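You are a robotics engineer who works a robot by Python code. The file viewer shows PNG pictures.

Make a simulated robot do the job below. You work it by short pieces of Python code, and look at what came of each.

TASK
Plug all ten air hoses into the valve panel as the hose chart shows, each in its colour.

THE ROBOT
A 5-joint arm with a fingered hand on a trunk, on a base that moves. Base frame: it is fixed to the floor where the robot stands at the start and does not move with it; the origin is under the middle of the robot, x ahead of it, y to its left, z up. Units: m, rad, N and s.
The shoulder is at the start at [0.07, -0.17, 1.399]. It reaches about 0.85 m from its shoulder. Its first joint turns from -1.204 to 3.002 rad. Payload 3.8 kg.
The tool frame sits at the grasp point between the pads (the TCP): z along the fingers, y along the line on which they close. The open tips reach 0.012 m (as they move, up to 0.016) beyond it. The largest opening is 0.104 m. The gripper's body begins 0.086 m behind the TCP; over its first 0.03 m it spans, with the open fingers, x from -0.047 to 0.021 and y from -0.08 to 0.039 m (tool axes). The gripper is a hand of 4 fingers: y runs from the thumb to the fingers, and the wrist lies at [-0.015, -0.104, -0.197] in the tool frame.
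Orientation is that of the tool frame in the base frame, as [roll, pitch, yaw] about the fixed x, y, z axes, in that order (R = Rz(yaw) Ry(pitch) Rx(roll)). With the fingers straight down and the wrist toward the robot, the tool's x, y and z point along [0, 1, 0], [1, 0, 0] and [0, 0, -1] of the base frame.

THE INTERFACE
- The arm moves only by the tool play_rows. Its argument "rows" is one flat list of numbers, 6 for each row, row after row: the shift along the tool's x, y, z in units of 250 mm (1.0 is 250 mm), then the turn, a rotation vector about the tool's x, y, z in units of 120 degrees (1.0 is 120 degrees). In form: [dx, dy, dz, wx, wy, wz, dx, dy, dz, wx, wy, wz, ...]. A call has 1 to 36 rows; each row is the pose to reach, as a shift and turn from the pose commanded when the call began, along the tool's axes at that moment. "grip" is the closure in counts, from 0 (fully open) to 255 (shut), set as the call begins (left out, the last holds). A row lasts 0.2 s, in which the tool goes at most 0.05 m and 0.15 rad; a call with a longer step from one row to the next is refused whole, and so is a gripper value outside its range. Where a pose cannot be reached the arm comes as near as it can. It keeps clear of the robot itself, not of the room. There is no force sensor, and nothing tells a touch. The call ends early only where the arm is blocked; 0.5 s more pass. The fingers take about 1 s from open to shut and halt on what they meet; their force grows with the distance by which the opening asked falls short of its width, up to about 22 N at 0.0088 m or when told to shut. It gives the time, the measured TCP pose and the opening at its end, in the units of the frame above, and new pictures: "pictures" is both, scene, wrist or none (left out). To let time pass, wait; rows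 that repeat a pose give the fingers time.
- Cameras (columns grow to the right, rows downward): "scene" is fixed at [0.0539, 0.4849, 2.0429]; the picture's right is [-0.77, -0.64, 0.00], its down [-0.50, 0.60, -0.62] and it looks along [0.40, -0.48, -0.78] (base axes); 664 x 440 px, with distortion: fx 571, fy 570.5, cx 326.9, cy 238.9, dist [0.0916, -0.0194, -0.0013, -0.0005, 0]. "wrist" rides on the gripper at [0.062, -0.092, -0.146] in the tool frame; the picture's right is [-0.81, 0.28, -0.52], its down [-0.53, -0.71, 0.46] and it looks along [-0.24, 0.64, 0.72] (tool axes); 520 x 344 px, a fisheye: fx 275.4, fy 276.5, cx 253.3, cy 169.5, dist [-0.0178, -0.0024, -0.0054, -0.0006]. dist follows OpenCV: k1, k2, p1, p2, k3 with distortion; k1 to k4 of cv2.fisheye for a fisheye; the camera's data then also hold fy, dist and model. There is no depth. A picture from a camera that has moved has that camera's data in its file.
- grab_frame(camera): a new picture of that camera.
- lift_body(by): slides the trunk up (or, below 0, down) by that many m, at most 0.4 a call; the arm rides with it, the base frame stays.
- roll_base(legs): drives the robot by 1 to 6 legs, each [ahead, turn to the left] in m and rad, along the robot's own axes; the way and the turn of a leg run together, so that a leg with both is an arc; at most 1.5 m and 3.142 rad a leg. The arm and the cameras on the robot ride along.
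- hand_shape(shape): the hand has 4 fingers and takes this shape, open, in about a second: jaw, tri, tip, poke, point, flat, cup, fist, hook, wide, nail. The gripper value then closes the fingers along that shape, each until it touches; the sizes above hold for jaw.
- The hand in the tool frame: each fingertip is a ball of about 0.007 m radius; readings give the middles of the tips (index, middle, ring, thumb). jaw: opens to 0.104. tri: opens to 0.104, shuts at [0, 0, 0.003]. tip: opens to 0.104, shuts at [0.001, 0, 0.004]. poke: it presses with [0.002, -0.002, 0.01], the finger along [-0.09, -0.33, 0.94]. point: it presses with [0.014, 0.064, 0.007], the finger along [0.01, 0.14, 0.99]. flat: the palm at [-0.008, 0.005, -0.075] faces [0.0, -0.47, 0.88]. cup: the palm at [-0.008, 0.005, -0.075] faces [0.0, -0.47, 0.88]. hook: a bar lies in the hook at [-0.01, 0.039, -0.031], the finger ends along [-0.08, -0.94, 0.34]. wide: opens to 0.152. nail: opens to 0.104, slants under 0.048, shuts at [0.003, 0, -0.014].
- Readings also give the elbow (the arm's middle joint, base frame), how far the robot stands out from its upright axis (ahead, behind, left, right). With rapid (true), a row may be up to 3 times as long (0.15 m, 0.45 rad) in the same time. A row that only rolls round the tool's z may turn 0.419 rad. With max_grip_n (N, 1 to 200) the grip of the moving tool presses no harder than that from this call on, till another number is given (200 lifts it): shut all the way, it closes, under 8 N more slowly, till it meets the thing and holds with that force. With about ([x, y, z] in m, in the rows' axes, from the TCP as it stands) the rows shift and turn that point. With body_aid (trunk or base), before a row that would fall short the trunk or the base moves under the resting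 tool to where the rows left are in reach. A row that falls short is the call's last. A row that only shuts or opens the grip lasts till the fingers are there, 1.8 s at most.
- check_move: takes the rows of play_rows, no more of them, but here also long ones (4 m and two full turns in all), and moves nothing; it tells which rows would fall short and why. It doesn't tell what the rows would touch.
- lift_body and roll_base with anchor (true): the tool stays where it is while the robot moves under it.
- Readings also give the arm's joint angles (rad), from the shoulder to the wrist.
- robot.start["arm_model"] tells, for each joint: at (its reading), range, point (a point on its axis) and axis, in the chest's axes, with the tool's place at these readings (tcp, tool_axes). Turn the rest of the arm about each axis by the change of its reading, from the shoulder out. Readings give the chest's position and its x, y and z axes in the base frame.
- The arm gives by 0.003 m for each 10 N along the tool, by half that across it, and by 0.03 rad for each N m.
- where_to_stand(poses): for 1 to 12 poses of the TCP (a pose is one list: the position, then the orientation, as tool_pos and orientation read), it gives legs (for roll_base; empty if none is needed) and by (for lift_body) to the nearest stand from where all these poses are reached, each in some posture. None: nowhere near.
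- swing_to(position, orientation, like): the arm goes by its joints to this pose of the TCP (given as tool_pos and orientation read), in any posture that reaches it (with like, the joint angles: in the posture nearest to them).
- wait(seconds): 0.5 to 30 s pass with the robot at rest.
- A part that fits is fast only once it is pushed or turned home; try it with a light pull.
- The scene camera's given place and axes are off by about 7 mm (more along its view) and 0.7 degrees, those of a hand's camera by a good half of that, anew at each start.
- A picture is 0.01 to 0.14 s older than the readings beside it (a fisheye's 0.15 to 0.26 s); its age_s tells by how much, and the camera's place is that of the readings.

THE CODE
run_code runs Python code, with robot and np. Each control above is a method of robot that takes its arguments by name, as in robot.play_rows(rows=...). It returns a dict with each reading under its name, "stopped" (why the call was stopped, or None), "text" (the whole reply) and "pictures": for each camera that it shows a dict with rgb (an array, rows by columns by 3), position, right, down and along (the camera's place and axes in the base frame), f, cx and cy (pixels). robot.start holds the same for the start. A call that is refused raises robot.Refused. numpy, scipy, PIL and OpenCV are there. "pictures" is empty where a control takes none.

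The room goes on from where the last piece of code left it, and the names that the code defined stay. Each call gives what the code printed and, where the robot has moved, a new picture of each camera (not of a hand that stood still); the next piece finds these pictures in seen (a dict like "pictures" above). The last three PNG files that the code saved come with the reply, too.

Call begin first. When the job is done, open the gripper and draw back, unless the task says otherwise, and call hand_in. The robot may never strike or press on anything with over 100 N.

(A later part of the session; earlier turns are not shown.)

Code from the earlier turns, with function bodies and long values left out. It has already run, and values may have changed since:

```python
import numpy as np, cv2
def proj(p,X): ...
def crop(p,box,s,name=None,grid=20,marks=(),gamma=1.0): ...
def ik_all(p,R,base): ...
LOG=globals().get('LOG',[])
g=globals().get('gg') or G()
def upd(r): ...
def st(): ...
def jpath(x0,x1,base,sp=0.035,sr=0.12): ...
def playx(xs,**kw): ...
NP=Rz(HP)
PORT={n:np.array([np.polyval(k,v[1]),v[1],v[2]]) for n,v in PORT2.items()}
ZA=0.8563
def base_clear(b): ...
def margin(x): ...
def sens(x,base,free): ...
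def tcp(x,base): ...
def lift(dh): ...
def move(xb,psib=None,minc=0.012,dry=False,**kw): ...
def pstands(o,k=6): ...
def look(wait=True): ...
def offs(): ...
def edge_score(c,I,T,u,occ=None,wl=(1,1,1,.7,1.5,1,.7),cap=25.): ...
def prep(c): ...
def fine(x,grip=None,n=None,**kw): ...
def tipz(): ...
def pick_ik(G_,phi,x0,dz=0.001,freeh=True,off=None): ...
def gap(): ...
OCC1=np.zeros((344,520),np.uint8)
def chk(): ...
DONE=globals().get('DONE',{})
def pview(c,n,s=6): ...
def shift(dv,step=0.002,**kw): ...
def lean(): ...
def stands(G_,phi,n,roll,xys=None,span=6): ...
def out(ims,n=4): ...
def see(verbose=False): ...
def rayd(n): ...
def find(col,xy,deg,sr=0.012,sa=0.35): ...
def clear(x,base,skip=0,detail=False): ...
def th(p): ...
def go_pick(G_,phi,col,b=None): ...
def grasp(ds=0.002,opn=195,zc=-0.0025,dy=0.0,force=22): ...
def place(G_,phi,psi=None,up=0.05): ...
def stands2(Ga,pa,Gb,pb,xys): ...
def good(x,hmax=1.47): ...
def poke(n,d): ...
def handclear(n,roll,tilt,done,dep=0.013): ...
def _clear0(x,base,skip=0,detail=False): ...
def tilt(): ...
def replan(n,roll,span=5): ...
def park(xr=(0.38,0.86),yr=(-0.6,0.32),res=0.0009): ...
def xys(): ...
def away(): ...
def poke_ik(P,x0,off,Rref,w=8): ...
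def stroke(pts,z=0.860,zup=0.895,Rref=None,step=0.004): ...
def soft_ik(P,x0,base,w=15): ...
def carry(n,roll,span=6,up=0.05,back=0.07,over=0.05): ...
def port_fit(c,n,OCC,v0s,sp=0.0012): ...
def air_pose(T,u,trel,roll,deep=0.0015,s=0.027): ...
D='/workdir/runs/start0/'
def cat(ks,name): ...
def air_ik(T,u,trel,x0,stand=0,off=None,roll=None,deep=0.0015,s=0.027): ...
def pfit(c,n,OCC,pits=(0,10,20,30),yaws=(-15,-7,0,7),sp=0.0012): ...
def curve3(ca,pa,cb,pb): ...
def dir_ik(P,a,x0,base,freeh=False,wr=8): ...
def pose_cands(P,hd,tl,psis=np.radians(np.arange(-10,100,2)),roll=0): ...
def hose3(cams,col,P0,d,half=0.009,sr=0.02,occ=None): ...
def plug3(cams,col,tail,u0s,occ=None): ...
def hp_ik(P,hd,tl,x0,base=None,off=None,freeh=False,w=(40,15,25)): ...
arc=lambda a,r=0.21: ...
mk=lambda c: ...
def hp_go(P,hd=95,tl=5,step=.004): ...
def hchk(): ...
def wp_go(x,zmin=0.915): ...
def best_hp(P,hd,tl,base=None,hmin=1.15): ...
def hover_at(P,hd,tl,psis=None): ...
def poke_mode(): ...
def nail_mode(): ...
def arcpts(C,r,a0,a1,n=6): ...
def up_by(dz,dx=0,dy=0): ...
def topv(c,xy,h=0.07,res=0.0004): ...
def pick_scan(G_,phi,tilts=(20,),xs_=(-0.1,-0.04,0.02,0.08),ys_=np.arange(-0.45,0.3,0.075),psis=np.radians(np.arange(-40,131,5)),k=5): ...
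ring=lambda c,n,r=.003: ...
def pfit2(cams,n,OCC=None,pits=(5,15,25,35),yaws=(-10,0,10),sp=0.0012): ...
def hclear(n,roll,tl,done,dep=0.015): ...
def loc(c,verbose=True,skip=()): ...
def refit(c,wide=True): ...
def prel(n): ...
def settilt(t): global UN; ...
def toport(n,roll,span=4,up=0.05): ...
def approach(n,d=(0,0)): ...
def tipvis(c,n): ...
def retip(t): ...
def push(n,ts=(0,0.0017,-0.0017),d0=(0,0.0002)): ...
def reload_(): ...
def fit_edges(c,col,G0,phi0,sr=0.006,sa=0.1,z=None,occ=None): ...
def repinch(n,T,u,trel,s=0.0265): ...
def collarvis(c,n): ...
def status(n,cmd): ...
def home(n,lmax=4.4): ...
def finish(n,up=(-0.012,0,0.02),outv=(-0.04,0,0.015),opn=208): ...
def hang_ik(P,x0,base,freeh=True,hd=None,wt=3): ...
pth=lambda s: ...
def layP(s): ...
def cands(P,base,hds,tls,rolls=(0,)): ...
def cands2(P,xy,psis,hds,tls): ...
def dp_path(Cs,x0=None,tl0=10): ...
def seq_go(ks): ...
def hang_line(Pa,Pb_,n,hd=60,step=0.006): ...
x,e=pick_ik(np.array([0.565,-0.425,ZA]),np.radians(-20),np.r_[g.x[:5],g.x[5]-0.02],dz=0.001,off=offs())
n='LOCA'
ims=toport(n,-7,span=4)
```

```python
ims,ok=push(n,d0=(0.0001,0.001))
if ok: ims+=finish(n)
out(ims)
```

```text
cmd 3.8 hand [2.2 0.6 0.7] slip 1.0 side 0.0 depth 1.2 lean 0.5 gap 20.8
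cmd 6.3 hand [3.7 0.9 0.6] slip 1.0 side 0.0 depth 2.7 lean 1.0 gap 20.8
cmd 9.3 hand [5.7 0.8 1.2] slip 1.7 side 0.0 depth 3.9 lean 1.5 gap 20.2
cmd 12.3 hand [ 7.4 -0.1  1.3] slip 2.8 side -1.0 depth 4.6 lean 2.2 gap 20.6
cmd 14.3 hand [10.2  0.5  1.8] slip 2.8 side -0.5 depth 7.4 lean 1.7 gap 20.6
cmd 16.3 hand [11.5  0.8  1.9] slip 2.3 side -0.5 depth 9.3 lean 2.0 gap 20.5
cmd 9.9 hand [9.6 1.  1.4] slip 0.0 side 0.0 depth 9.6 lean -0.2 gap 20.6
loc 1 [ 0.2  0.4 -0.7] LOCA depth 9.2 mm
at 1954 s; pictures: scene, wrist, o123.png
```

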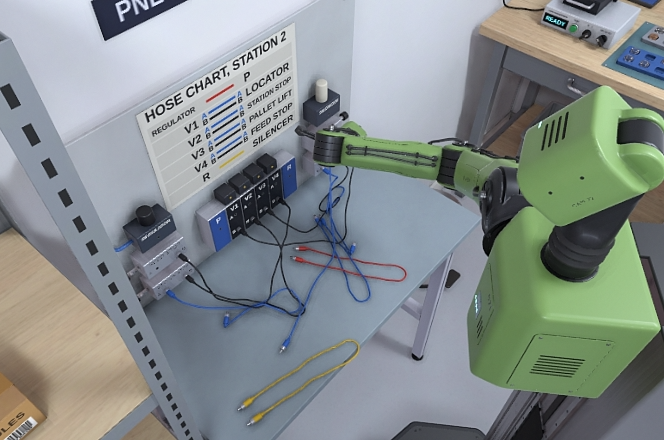

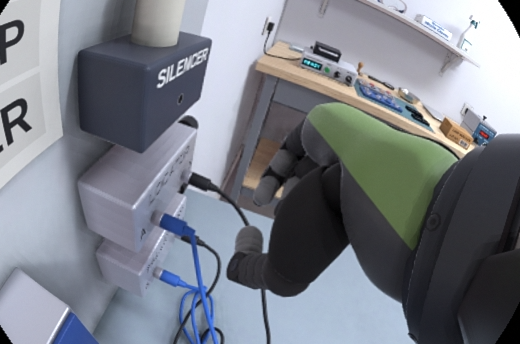

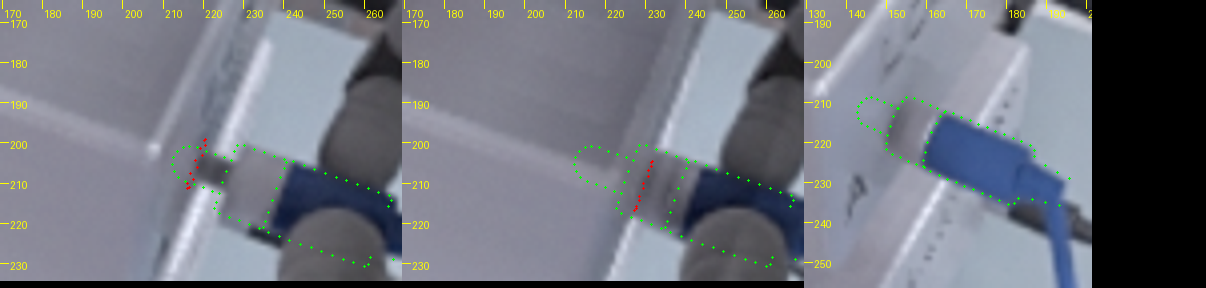

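```python
park(xr=(0.42,0.86),yr=(-0.46,0.2),res=0.0006)
```

```text
at 1959 s; pictures: scene, wrist, o124.png
```

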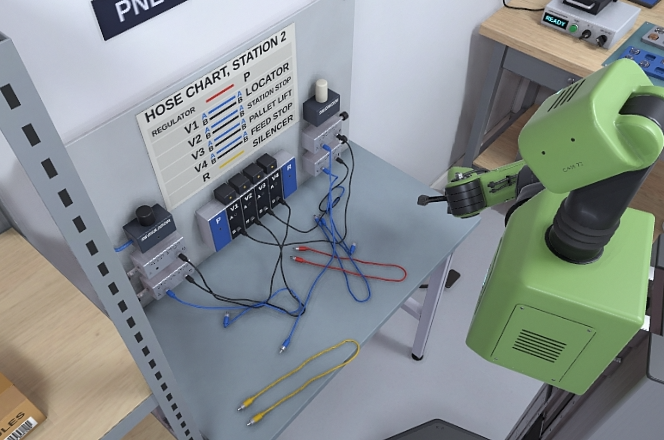

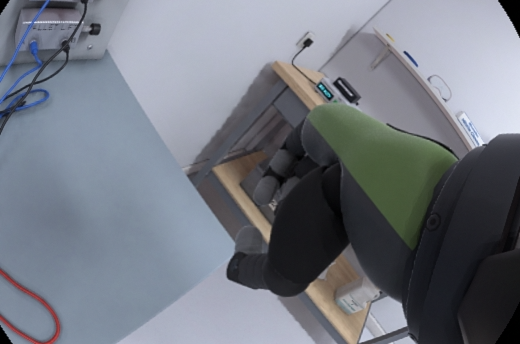

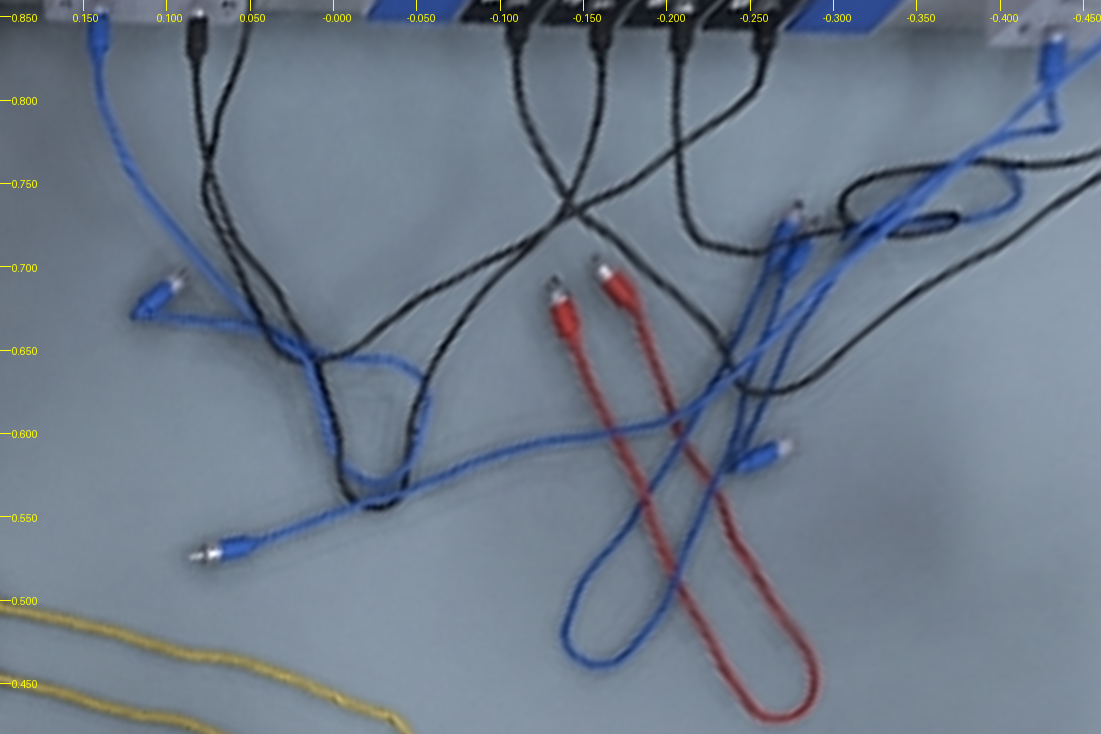

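```python
pk=find('red',(0.668,-0.14),20); o=stands(*pk[:2],'P',12,[tuple(g.base[:2])],span=3); pstands(o)
ims=[go_pick(*pk,o[0][1])]; st(); ims+=grasp(ds=0.001,opn=203); out(ims)
```

```text
red [ 0.6681 -0.1395] 19
1.69 [ 0.06 -0.07  1.  ] 0.92 [-0.34  0.71  1.55 -1.44  2.53  1.4 ] [ 0.44  0.6   1.16 -1.73  2.37  1.42] 12
move latlattaltal clear 0.075 box [ 0.42 -0.41  0.93] [ 0.63 -0.12  1.07]
plug [ 0.6676 -0.1382  0.8563] 20.2 moved [-0.5  1.4  0. ]
p [ 0.6316 -0.1522  0.8814] rpy [-179.3  -20.5   18.9] x [-0.454   0.707   1.627  -1.435   2.608   1.4418] base [ 0.0585 -0.0736  1.013 ] w 0.0275
refit [-0.5 -0.3  0. ] 1.4
down [ 0.  -0.   0.   0.2  1.8 -0. ] [0.8574, 0.8586]
shut idx [  3.6   9.1 -15.2] th [  3.3 -11.7 -15.9] gap 20.8 G [  3.2  -3.  -13.7] tilt 19.0 yaw -1.2 tip [27.8 -3.5 -5.2]
priors [  4.2  -3.7 -12.9] [  4.2  -3.2 -12. ]
up idx [  5.6   8.  -14.5] th [  3.3 -12.1 -15. ] gap 20.2 G [  3.1  -3.4 -12.6] tilt 22.3 yaw -2.1 tip [27.1 -4.4 -2.7]
at 1987 s; pictures: scene, wrist, o125.png
```

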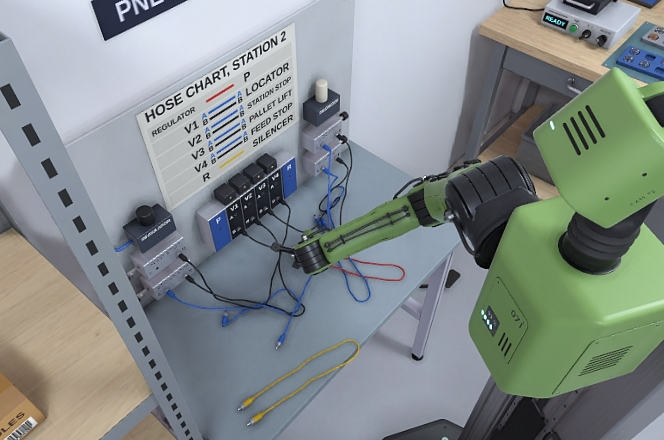

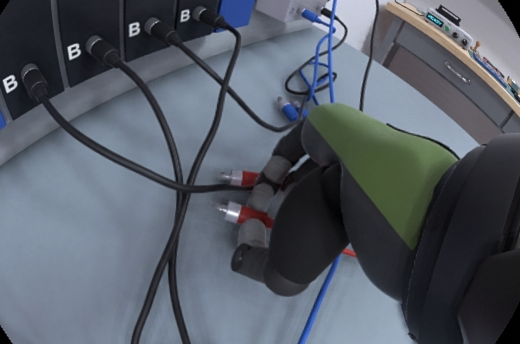

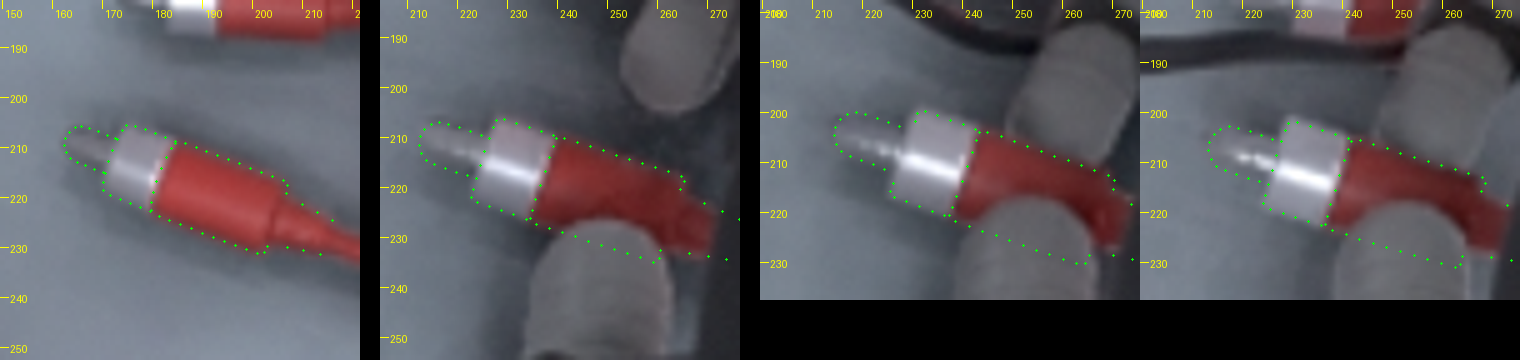

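```python
g.sp,g.sr=0.015,0.07; playx(jpath(g.x,soft_ik(tcp(g.x,g.base)+[-0.015,0,0.045],g.x,g.base),g.base,.008,.05)); chk()
n='P'; ims=toport(n,14,span=3); out(ims)
```

```text
0.76 0.91 [ 0.4079  0.5795  1.1774 -1.6771  2.4169  1.4243] (13, 14.0, 14.5, 0.016)
move tal clear 0.093 box [ 0.64 -0.2   0.95] [ 0.66 -0.02  1.07]
loc 4 [-0.5  0.2  0.2] hand G [  3.1  -2.4 -10.9] tilt 21.1 yaw -1.5 tip [27.3 -3.1 -1.5]
tip [-50.6  -0.5  -1.8] axis [1.4 1.3] gap 20.2
final roll 14.2 clear 0.011 err 0.00 elbow 1.08
loc 2 [-0.1 -0.2  0.7] hand G [  3.3  -2.3 -11.2] tilt 21.3 yaw -1.8 tip [27.6 -3.2 -1.8]
loc: no ports
hand G [  3.2  -2.3 -10.9] tilt 21.0 yaw -1.4 tip [27.5 -2.9 -1.6]
loc: no ports
tip [-4.8 -0.1 -0.3] axis [0.  0.3] gap 20.2
at 2005 s; pictures: scene, wrist, o126.png
```

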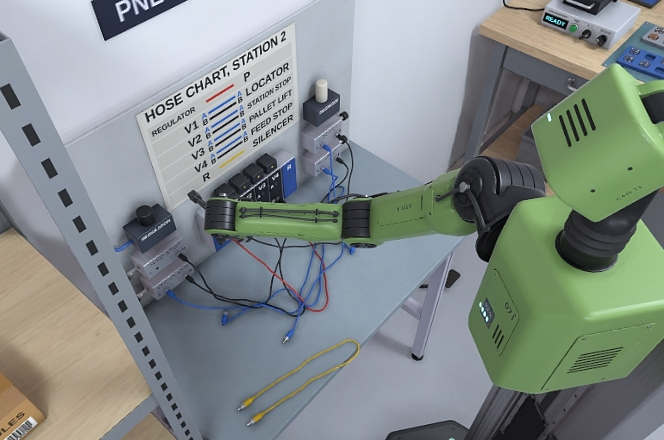

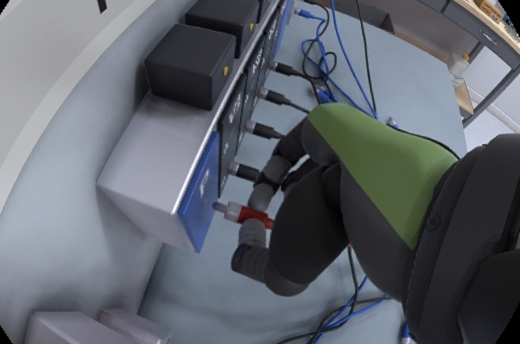

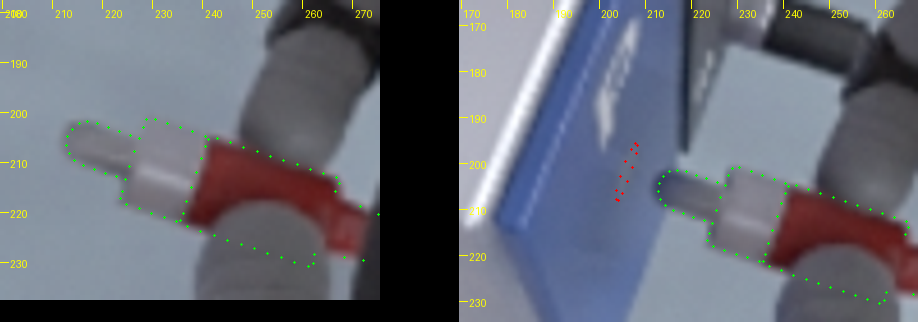

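```python
ims,ok=push(n,d0=(0.0001,0.0004))
if ok: ims+=finish(n)
out(ims)
```

```text
cmd 3.8 hand [ 2.1  0.3 -0.7] slip 2.5 side -1.0 depth -0.4 lean 0.1 gap 20.0
not entered at 0
hand G [  1.9  -2.4 -10.6] tilt 19.9 yaw 1.2 tip [26.3 -1.8 -1.8]
cmd 3.8 hand [1.5 1.1 0.7] slip 3.3 side -1.0 depth -1.8 lean 0.6 gap 21.2
not entered at 0.0017
hand G [ 1.  -2.4 -9.2] tilt 12.6 yaw 0.8 tip [26.3 -2.  -3.5]
cmd 3.8 hand [ 2.2  0.5 -0.1] slip 0.8 side -1.0 depth 1.4 lean 0.2 gap 19.6
cmd 6.3 hand [4.4 0.2 0.5] slip 2.0 side -0.5 depth 2.4 lean 0.6 gap 19.8
pivot roll 10.6 -> 15.0
cmd 9.3 hand [ 6.   0.5 -0.3] slip 2.5 side -1.5 depth 3.5 lean 1.2 gap 19.7
cmd 12.3 hand [6.8 1.1 0.9] slip 3.0 side -0.5 depth 3.8 lean 1.7 gap 20.8
cmd 14.3 hand [7.7 0.8 0.4] slip 3.3 side 0.0 depth 4.5 lean 2.2 gap 21.5
cmd 16.3 hand [11.1 -0.6  1.2] slip 3.5 side -1.5 depth 7.6 lean 1.6 gap 20.9
cmd 18.3 hand [12.5  0.8  1.3] slip 3.5 side -1.5 depth 9.0 lean 2.0 gap 21.5
cmd 11.9 hand [11.5  0.4  1.3] slip 3.0 side -0.5 depth 8.5 lean -0.1 gap 21.0
loc: no ports
P depth 8.0 mm
at 2034 s; pictures: scene, wrist, o127.png
```

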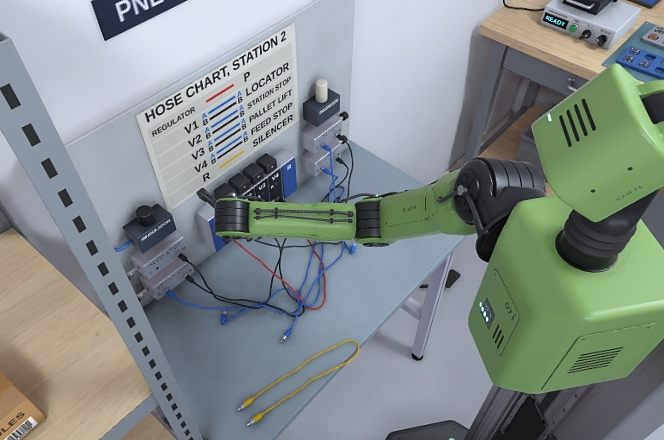

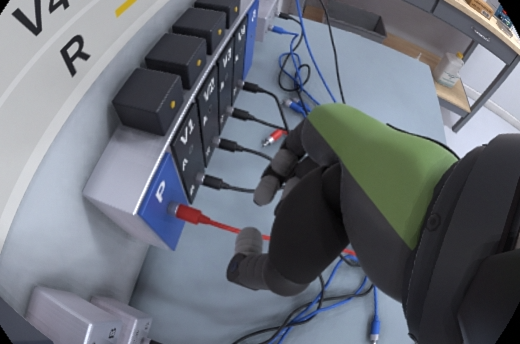

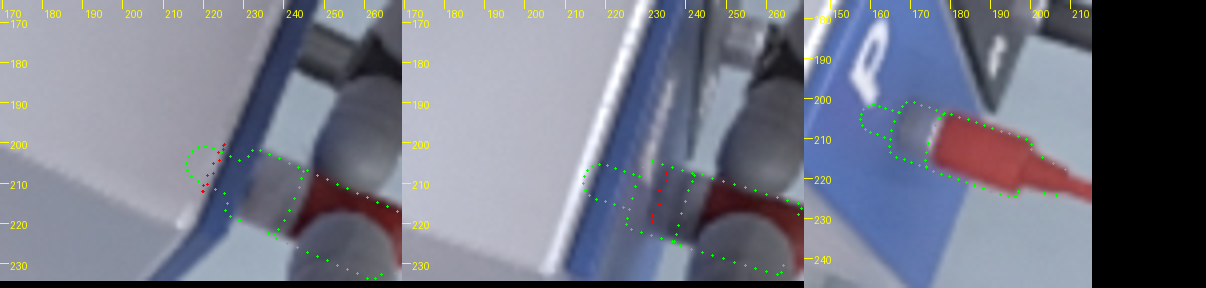

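```python
park(xr=(0.42,0.86),yr=(-0.46,0.2),res=0.0006); crop(g.S,(190,190,390,370),5,'z.png',gamma=.8)
```

```text
at 2039 s; pictures: scene, wrist, o128.png, z.png
```

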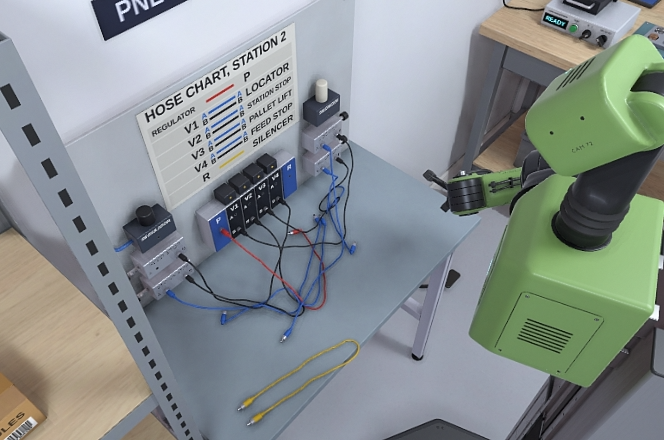

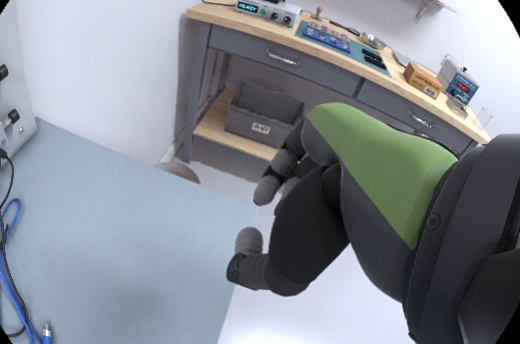

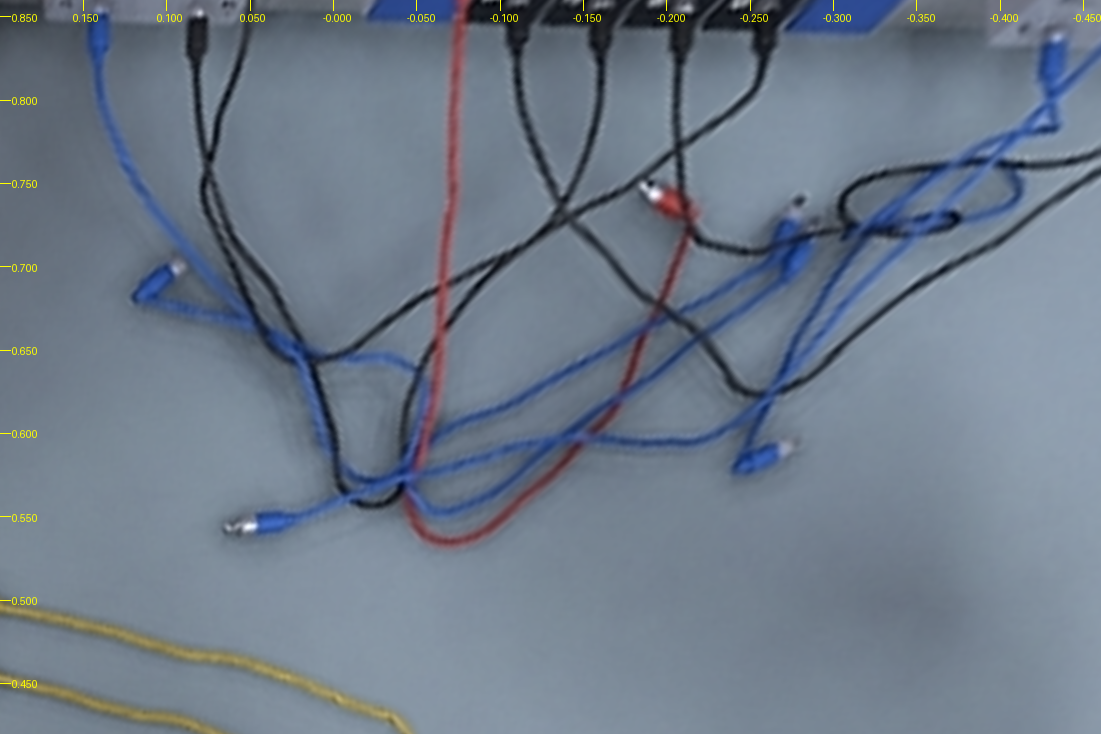

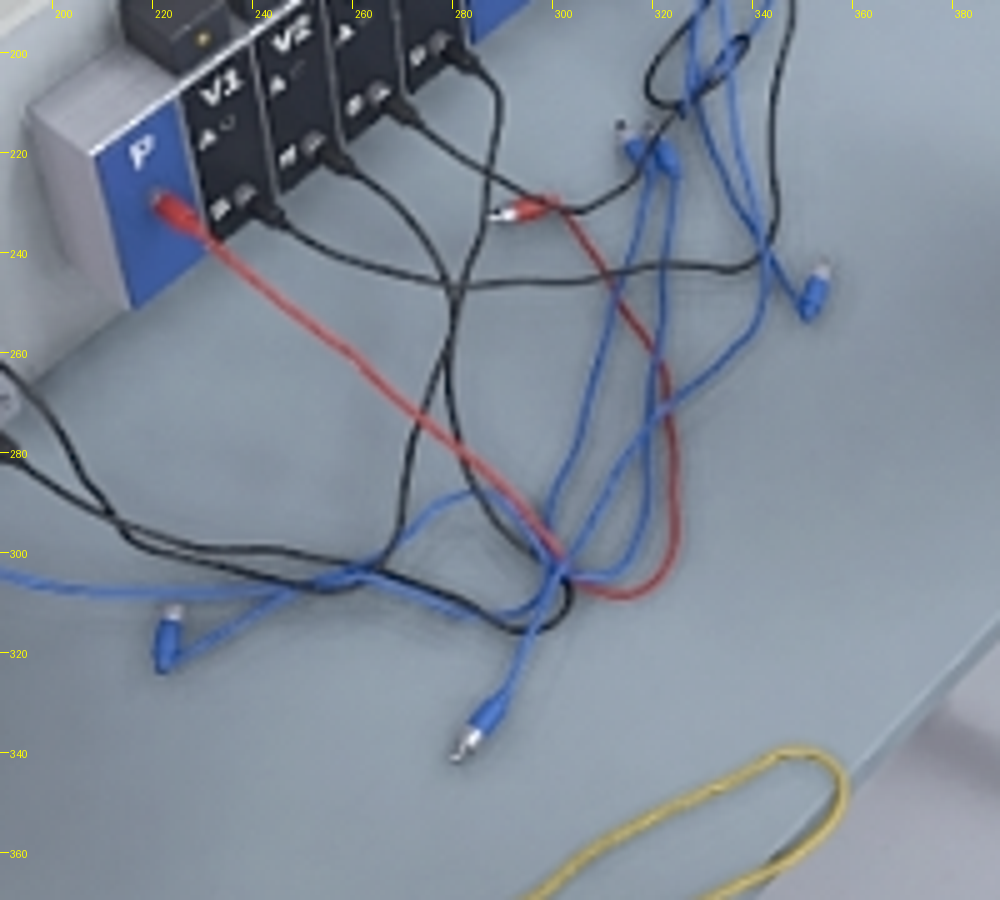

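```python
pk=find('blue',(0.547,0.04),95); o=stands(*pk[:2],'V1A',10,xys(),span=4); pstands(o)
```

```text
blue [0.5465 0.0387] 101
2.21 [ 0.05 -0.15  0.92] 1.0 [-0.22  0.31  1.65 -0.74  1.03  1.4 ] [ 0.47  0.64  1.05 -1.71  2.4   1.42] 10
2.26 [ 0.09 -0.07  0.87] 0.87 [-0.4   0.35  1.78 -0.69  1.06  1.41] [ 0.3   0.59  1.27 -1.73  2.39  1.45] 10
2.46 [ 0.05 -0.22  1.09] 1.13 [ 0.04  0.37  1.89 -1.29  1.13  1.32] [ 0.53  0.65  0.89 -1.67  2.47  1.43] 10
2.56 [ 0.05 -0.07  1.05] 0.87 [-0.79  1.25  2.24 -0.96  2.13  1.25] [ 0.44  0.63  1.17 -1.73  2.3   1.41] 10
2.76 [0.05 0.   0.92] 0.74 [-0.73  0.98  2.06 -0.72  1.75  1.32] [ 0.45  0.64  1.26 -1.75  2.19  1.38] 10
2.79 [ 0.05 -0.3   1.13] 1.27 [ 0.09  0.38  1.94 -1.4   1.16  1.24] [ 0.64  0.71  0.78 -1.71  2.49  1.4 ] 10
at 2039 s; pictures: none, as the robot has not moved
```

```python
o=stands(*pk[:2],'V1A',10,[tuple(g.base[:2])],span=4); pstands(o)
ims=[go_pick(*pk,o[0][1])]; st(); ims+=grasp(ds=0.001,opn=200); out(ims)
```

```text
3.63 [ 0.06 -0.07  0.83] 0.87 [-0.95  2.2   2.41 -1.    2.92  1.16] [ 0.41  0.62  1.17 -1.71  2.32  1.42] 10
move altaltaltalt clear 0.072 box [ 0.4  -0.39  0.94] [0.56 0.   1.04]
plug [0.547  0.0384 0.8563] 99.8 moved [ 0.4 -0.4  0. ]
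p [0.5548 0.0094 0.8795] rpy [180.  -20.7 101. ] x [-0.497  0.572  1.674 -0.543  1.356  1.46 ] base [ 0.0575 -0.0691  0.978 ] w 0.0252
refit [-0.  -0.5  0. ] 0.3
down [ 0.  0.  0.  0. -0.  0.] [0.8577, 0.8589]
shut idx [  4.2   9.6 -14. ] th [  2.8 -11.9 -16.5] gap 21.7 G [  1.8  -2.3 -13.2] tilt 21.3 yaw 1.3 tip [26.  -1.7 -3.8]
priors [  2.2  -2.2 -13.3] [  2.2  -2.2 -12.6]
up idx [  4.2   9.6 -14. ] th [  3.5 -11.8 -16.6] gap 21.6 G [  1.7  -2.2 -12.7] tilt 22.7 yaw 1.2 tip [25.7 -1.7 -2.7]
at 2066 s; pictures: scene, wrist, o129.png
```

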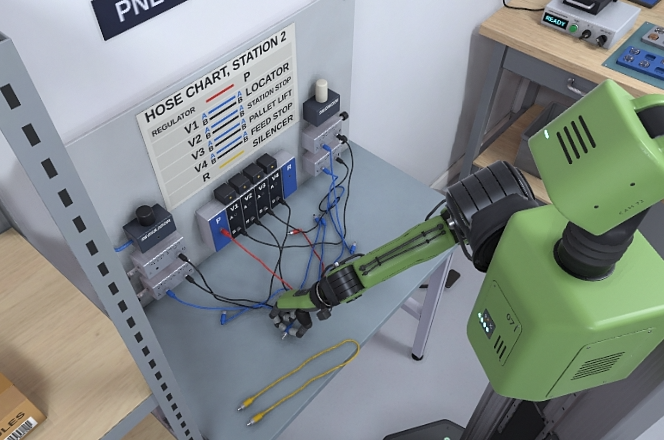

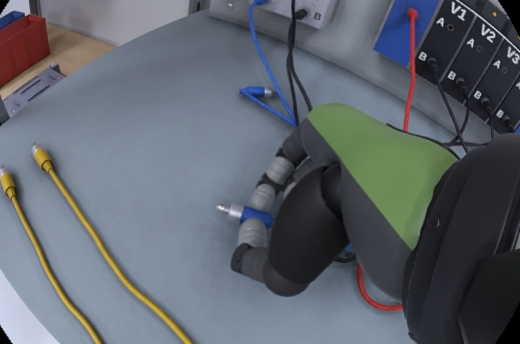

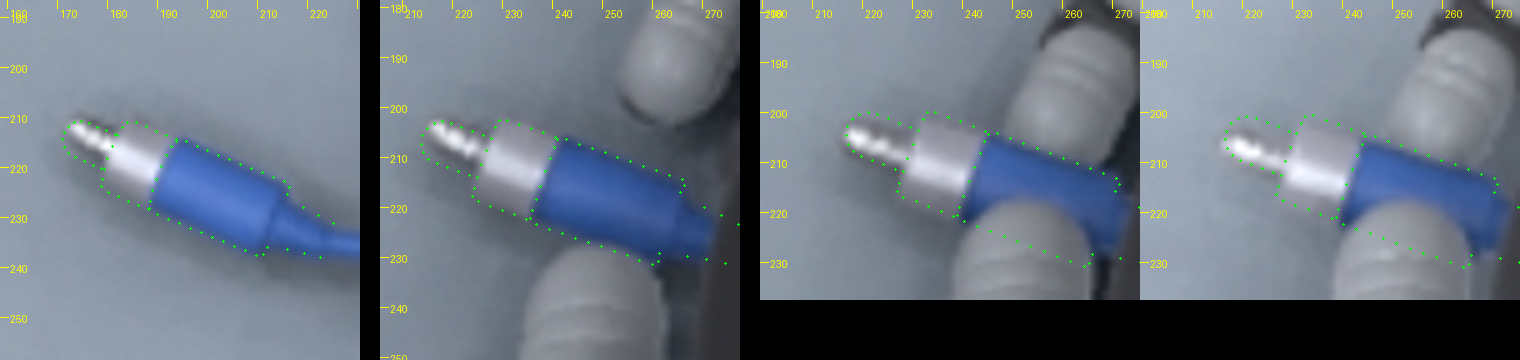

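```python
lift(0.04); n='V1A'; ims=toport(n,11,span=3); out(ims)
```

```text
0.85 0.87 [ 0.3499  0.6104  1.1792 -1.6406  2.386   1.4471] (10, 11.0, 11.5, 0.014)
move alttlatla clear 0.101 box [ 0.56 -0.07  0.96] [0.66 0.04 1.05]
loc 2 [ 0.6  0.2 -0.2] hand G [  1.9  -2.5 -11.2] tilt 22.1 yaw -2.3 tip [26.  -3.5 -1.5]
tip [-49.9   3.9  -1.8] axis [2.6 0.4] gap 22.5
final roll 12.5 clear 0.011 err 0.00 elbow 1.08
loc 2 [0.3 0.  0.8] hand G [  2.   -2.5 -10.9] tilt 21.2 yaw -1.2 tip [26.3 -3.  -1.4]
loc 1 [ 0.2 -0.1  0.1] hand G [  1.9  -2.3 -10.5] tilt 21.3 yaw -0.8 tip [26.1 -2.7 -1.1]
loc: no ports
tip [-3.6 -0.2  0.4] axis [-0.  -0.2] gap 20.8
at 2086 s; pictures: scene, wrist, o130.png
```

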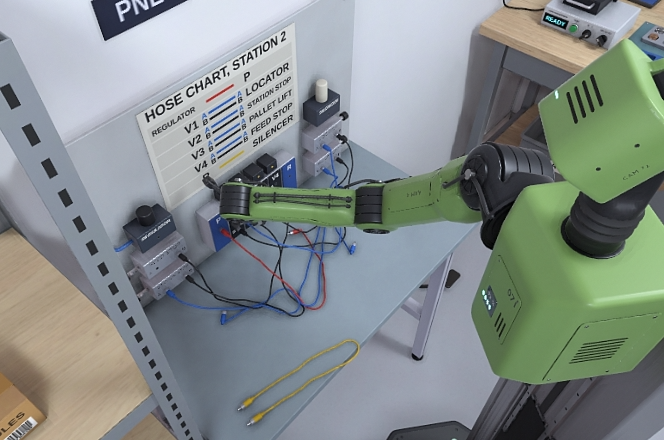

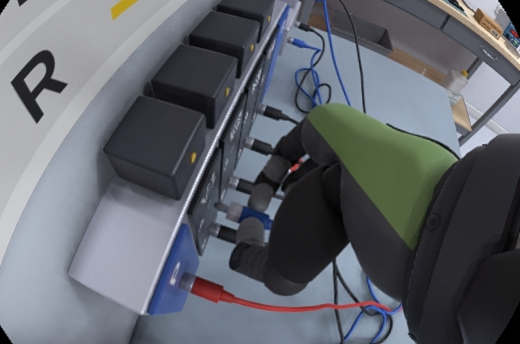

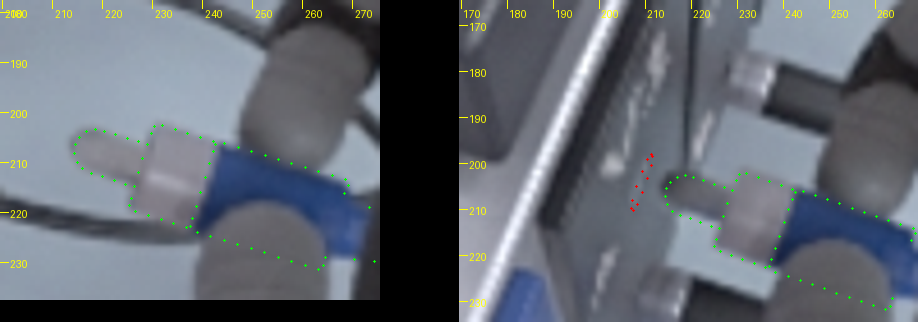

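```python
def midavg(k=14):
    F=[np.array(L['fingertips']) for L in LOG[-k*2:] if 'fingertips' in L]; F=np.unique(np.array([(f[0]+f[3])/2 for f in F if 0.017<np.linalg.norm(f[0]-f[3])<0.025]).round(5),axis=0); return F.mean(0),len(F),F.std(0)
print([np.round(((np.array(L['fingertips'])[0]+np.array(L['fingertips'])[3])/2)[1]*1000,1) for L in LOG[-30:]]); print(midavg(6))
```

```text
[np.float64(-0.2), np.float64(-0.2), np.float64(0.1), np.float64(0.2), np.float64(-2.2), np.float64(-1.2), np.float64(-1.9), np.float64(-1.9), np.float64(-1.1), np.float64(-1.1), np.float64(-1.1), np.float64(-1.1), np.float64(-1.1), np.float64(-1.1), np.float64(-1.1), np.float64(-1.1), np.float64(-1.1), np.float64(-2.0), np.float64(-2.0), np.float64(-2.0), np.float64(-1.7), np.float64(-2.1), np.float64(-2.1), np.float64(-2.1), np.float64(-1.6), np.float64(-1.6), np.float64(-1.6), np.float64(-1.6), np.float64(-1.2), np.float64(-1.2)]
(array([ 0.0042, -0.0017, -0.0146]), 5, array([0.0004, 0.0003, 0.0002]))
at 2086 s; pictures: none, as the robot has not moved
```

```python
ims,ok=push(n,ts=(0,-0.0017,0.0017),d0=(0.0,0.0002))
if ok: ims+=finish(n)
out(ims)
```

```text
cmd 3.8 hand [ 2.8 -0.2  0.2] slip 0.0 side 0.0 depth 2.8 lean 0.3 gap 21.3
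cmd 6.3 hand [4.5 0.1 0.1] slip 1.7 side -0.5 depth 2.7 lean 0.7 gap 21.6
cmd 9.3 hand [ 4.6 -0.   0.1] slip 2.0 side 0.0 depth 2.6 lean 1.5 gap 21.6
NO CLICK
at 2091 s; pictures: scene, wrist, o131.png
```

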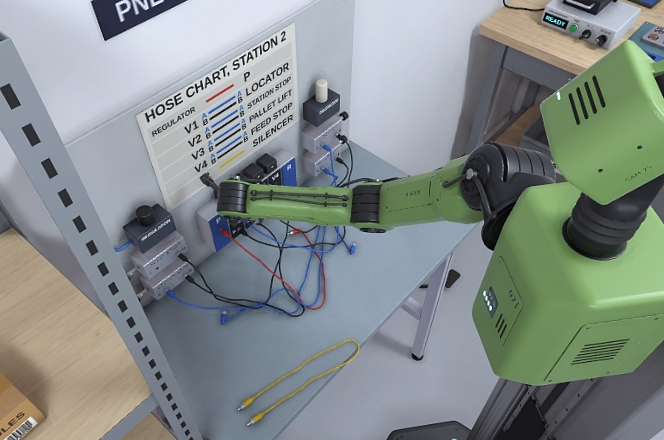

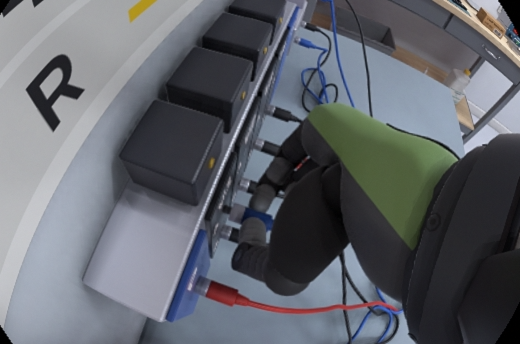

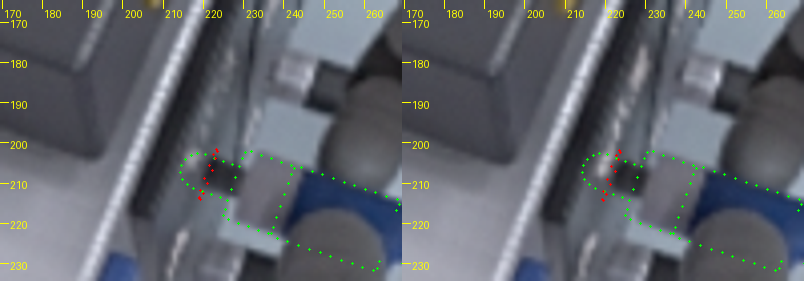

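```python
for dv in ((0,0.0004,0.0016),(0,0.0012,0.0004),(0,-0.0024,0),(0,0,-0.003)):
    shift(dv); c,dep,s=status(n,g.cmd)
    if dep>0.0034 or gap()<0.018: break
out([pview(c,n,4)])
```

```text
cmd 9.3 hand [5.1 0.3 1.6] slip 1.7 side -0.5 depth 3.4 lean 1.2 gap 21.6
cmd 9.3 hand [5.2 0.4 1.7] slip 2.0 side 0.0 depth 3.2 lean 1.1 gap 21.6
cmd 9.3 hand [5.5 0.2 2.3] slip 2.0 side 0.0 depth 3.5 lean 1.3 gap 21.6
at 2094 s; pictures: scene, wrist, o132.png
```

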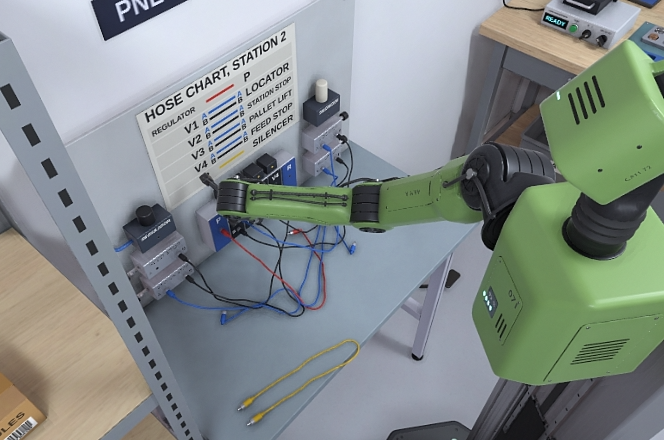

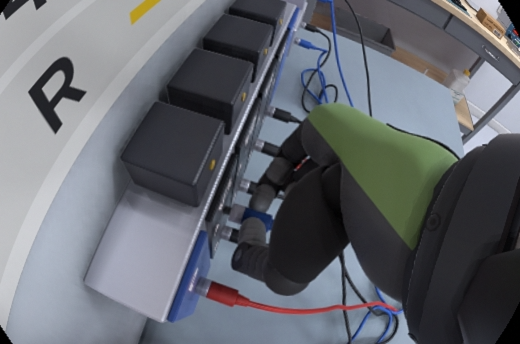

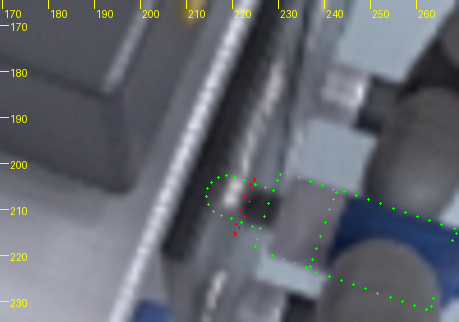

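```python
shift((0,0,-0.0006)); c,ok=home(n); ims=[pview(c,n,4)]
if ok: ims+=finish(n)
out(ims)
```

```text
cmd 12.3 hand [ 6.8 -0.6  1.3] slip 2.5 side -1.5 depth 4.3 lean 1.7 gap 21.6
cmd 15.3 hand [ 7.5 -0.4  2.2] slip 2.8 side -0.5 depth 4.8 lean 2.3 gap 21.7
cmd 17.3 hand [10.9 -0.4  2.7] slip 2.8 side -0.5 depth 8.1 lean 2.0 gap 20.4
cmd 10.9 hand [ 9.9 -0.7  2.7] slip 2.0 side 0.0 depth 7.9 lean 0.0 gap 20.6
loc: no ports
V1A depth 7.8 mm
at 2105 s; pictures: scene, wrist, o133.png
```

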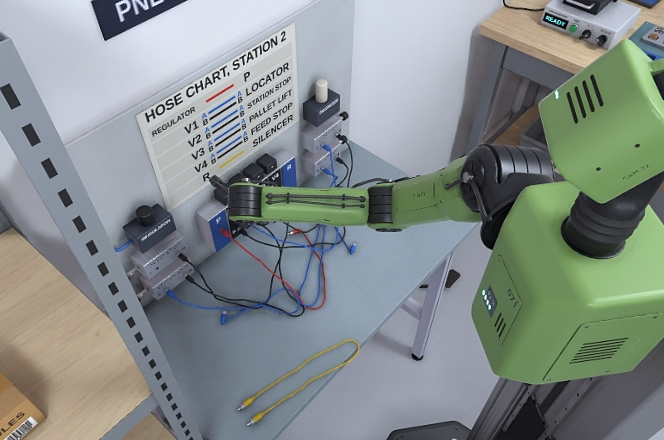

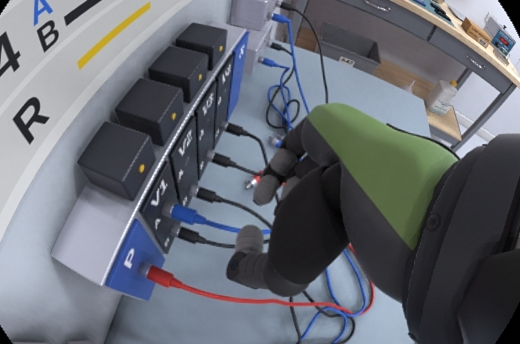

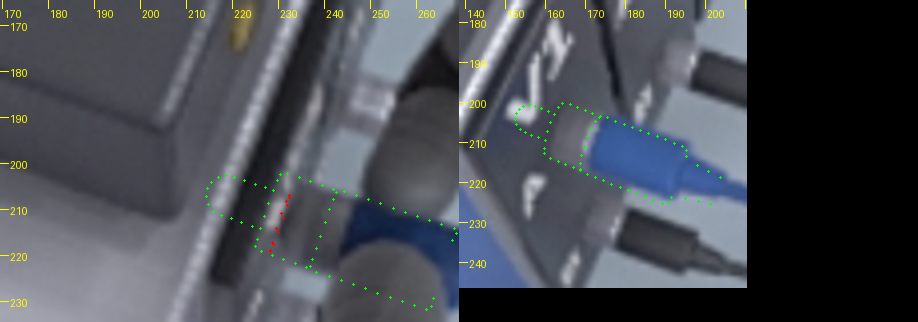

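```python
def depths(c,names):
    o={}
    for m in names:
        uv=proj(c,PORT[m]-NP[:,0]*0.012)
        if not (15<uv[0]<505 and 15<uv[1]<330) or OCC1[int(uv[1]),int(uv[0])]: continue
        I=prep(c); u=NP[:,0]; ds=np.arange(0.004,0.0121,0.0001); sc=[]
        for d in ds:
            e,a,L=edge_score(c,I,PORT[m]+u*d,u,wl=(0,.5,.5,.3,2,0,1.5),cap=25.); a=np.clip(a.round().astype(int),0,[519,343]); sc.append((e*(OCC1[a[:,1],a[:,0]]==0)).sum())
        o[m]=round(ds[int(np.argmax(sc))]*1000,1)
    return o
g.sp,g.sr=0.02,0.09; ims=[]
for dv in ((-0.03,-0.02,0.0),(0.0,0.0,-0.02)):
    shift(dv,step=.008); c=see(True); print(depths(c,['P','V1A','V1B','V2B','V3B','V4B'])); uv=proj(c,PORT['V1A']); ims.append(crop(c,(uv[0]-40,uv[1]-50,uv[0]+70,uv[1]+100),5,gamma=.6))
out(ims)
```

```text
loc 3 [-0.2 -0.1 -0.3] {'P': np.float64(8.8), 'V1A': np.float64(8.6), 'V1B': np.float64(8.7), 'V2B': np.float64(7.8), 'V3B': np.float64(7.9), 'V4B': np.float64(8.9)}
loc 4 [ 0.  -0.2 -0. ] {'P': np.float64(9.1), 'V1A': np.float64(8.6), 'V1B': np.float64(9.1), 'V2B': np.float64(8.2), 'V3B': np.float64(8.2), 'V4B': np.float64(9.2)}
at 2109 s; pictures: scene, wrist, o134.png
```

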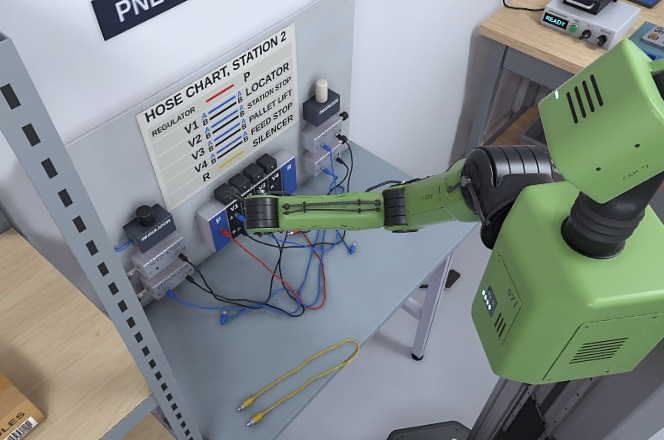

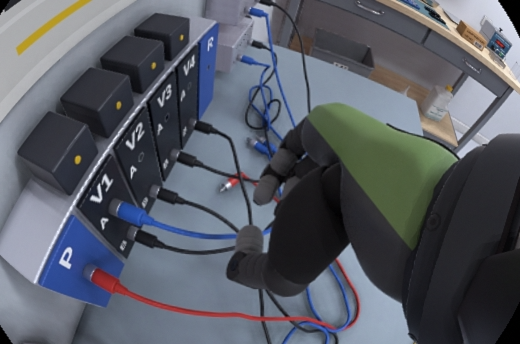

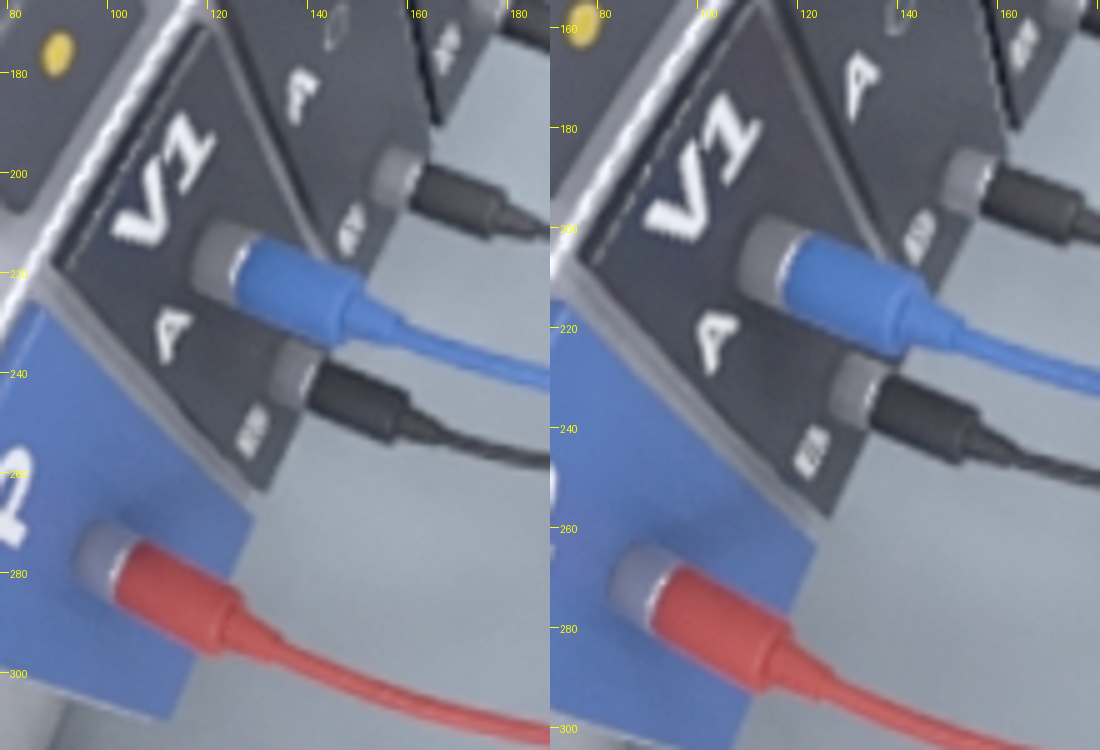

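```python
lib46='''
def seat_plan(n,trels=(35,45),rolls=range(-12,25,4),psis=None,xy=None,s=0.028):
    T=PORT[n]+NP[:,0]*0.009; u=NP[:,0]; col=DONE.pop(n); o=[]; xy=g.base[:2] if xy is None else xy
    try:
        for psi in (np.radians(np.arange(4,112,4)) if psis is None else psis):
            b=np.r_[xy,psi]
            if base_clear(b)<0.01: continue
            for trel in trels:
                for roll in rolls:
                    p,R,upv=air_pose(T,u,trel,roll,deep=-0.001,s=s)
                    for x in ik_all(p,R,b):
                        if not good(x,1.46) or margin(x)<0.12: continue
                        d=clear(x,b,2,True); cl=min(clear(x,b,2),d[[2,3,4,5,6]].min())
                        if cl<0.003: continue
                        sj,sf=sens(x,b,u); o.append((max(0,0.014-cl)*150+sj*.05+sf*.1+abs(psi-g.base[2])*.7+max(0,.25-margin(x))*4+max(0,.8-x[2])*2,psi,x,trel,roll,round(cl,4)))
    finally: DONE[n]=col
    o.sort(key=lambda a:a[0]); return o
def reseat(n,plan,d0=0.0083,s=0.028):
    _,psi,xt,trel,roll,cl=plan; T=PORT[n]+NP[:,0]*d0; u=NP[:,0]; col=DONE.pop(n); g.pk=(None,None,col)
    try:
        b0=g.base.copy(); g.base=np.r_[b0[:2],psi]; xs_,e=air_ik(T,u,trel,xt,stand=0.03,s=s); xw=soft_ik(tcp(xs_,g.base)+[-0.035,0,0.02],xs_,g.base); g.base=b0
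        g.sp,g.sr=0.025,0.1; upd(robot.play_rows(rows=[0]*6,grip=214)); DONE[n]=col; move(xw,psi); c=see(True); before=depths(c,[n]); DONE.pop(n)
        DONE[n+'']=col; PORTskip=None; DONE.pop(n)
        ims=repinch(n,T,u,trel,s=s)
        for st_ in (0.003,0.003,0.002,0.002):
            shift((st_,st_*.05,st_*.1)); g.cmd+=st_; c,dep,sl=status(n,g.cmd); L=lean()-g.l0
            if L>2.9 or sl>0.0045: break
        shift((-(lean()-g.l0-0.2)*0.0028,0,0)); g.hold=False; upd(robot.play_rows(rows=[0]*6*2,grip=214)); c=see()
        for sd in (0.012,0.03):
            x,e=air_ik(T,u,trel,g.x,stand=sd,off=offs(),s=s); playx(jpath(g.x,x,g.base,.005,.04))
        up_by(0.015,-0.035,0)
    finally: DONE[n]=col
    c=see(True); print(n,before,'->',depths(c,[n])); return ims
'''
open(D+'lib46.py','w').write(lib46); exec(lib46)
PL={}
for m in ('V2B','V3B','V1A'):
    PL[m]=seat_plan(m); print(m); [print(round(a[0],2),round(a[1],2),a[2].round(2),a[3:]) for a in PL[m][:3]]
```

```text
V2B
2.25 0.84 [ 0.21  0.72  1.48 -1.69  2.55  1.33] (35, 12, np.float64(0.0031))
2.48 0.91 [ 0.08  0.88  1.67 -1.81  2.73  1.26] (45, 8, np.float64(0.0033))
2.49 0.91 [ 0.05  0.83  1.6  -1.67  2.8   1.31] (45, 12, np.float64(0.0031))
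V3B
1.82 0.84 [ 0.12  0.71  1.3  -1.44  2.61  1.4 ] (35, 12, np.float64(0.0062))
1.91 0.91 [ 0.08  0.7   1.13 -1.28  2.69  1.46] (35, 12, np.float64(0.0061))
2.06 0.77 [ 0.2   0.71  1.47 -1.62  2.51  1.34] (35, 12, np.float64(0.0047))
V1A
0.66 0.84 [ 0.21  0.69  1.61 -1.65  2.76  1.35] (45, 24, np.float64(0.0139))
0.79 0.91 [ 0.18  0.79  1.66 -1.79  2.75  1.32] (45, 16, np.float64(0.0141))
0.81 0.91 [ 0.24  0.72  1.48 -1.76  2.58  1.37] (35, 12, np.float64(0.0128))
at 2109 s; pictures: none, as the robot has not moved
```

```python
for m in ('V2B','V3B','V1A'):
    PL[m]=seat_plan(m,trels=(20,30,40),rolls=range(-8,21,4),psis=np.radians(np.arange(32,72,2)),s=0.0425); print(m); [print(round(a[0],2),round(a[1],2),a[2].round(2),a[3:]) for a in PL[m][:3]]
```

```text
V2B
1.56 0.91 [ 0.06  0.81  1.61 -1.75  2.7   1.32] (40, 8, np.float64(0.0079))
1.72 0.94 [ 0.    0.8   1.53 -1.66  2.77  1.35] (40, 8, np.float64(0.0075))
1.84 0.87 [ 0.09  0.77  1.59 -1.7   2.7   1.32] (40, 12, np.float64(0.0058))
V3B
1.4 0.84 [ 0.14  0.65  1.18 -1.37  2.55  1.45] (30, 12, np.float64(0.0091))
1.51 0.77 [ 0.22  0.71  1.51 -1.76  2.41  1.32] (30, 8, np.float64(0.0082))
1.54 0.73 [ 0.34  0.57  1.12 -1.5   2.27  1.43] (20, 12, np.float64(0.0086))
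V1A
0.59 0.84 [ 0.29  0.62  1.43 -1.7   2.5   1.4 ] (30, 16, np.float64(0.0229))
0.6 0.84 [ 0.22  0.68  1.62 -1.74  2.67  1.36] (40, 20, np.float64(0.0243))
0.6 0.87 [ 0.16  0.68  1.55 -1.63  2.73  1.4 ] (40, 20, np.float64(0.0243))
at 2109 s; pictures: none, as the robot has not moved
```

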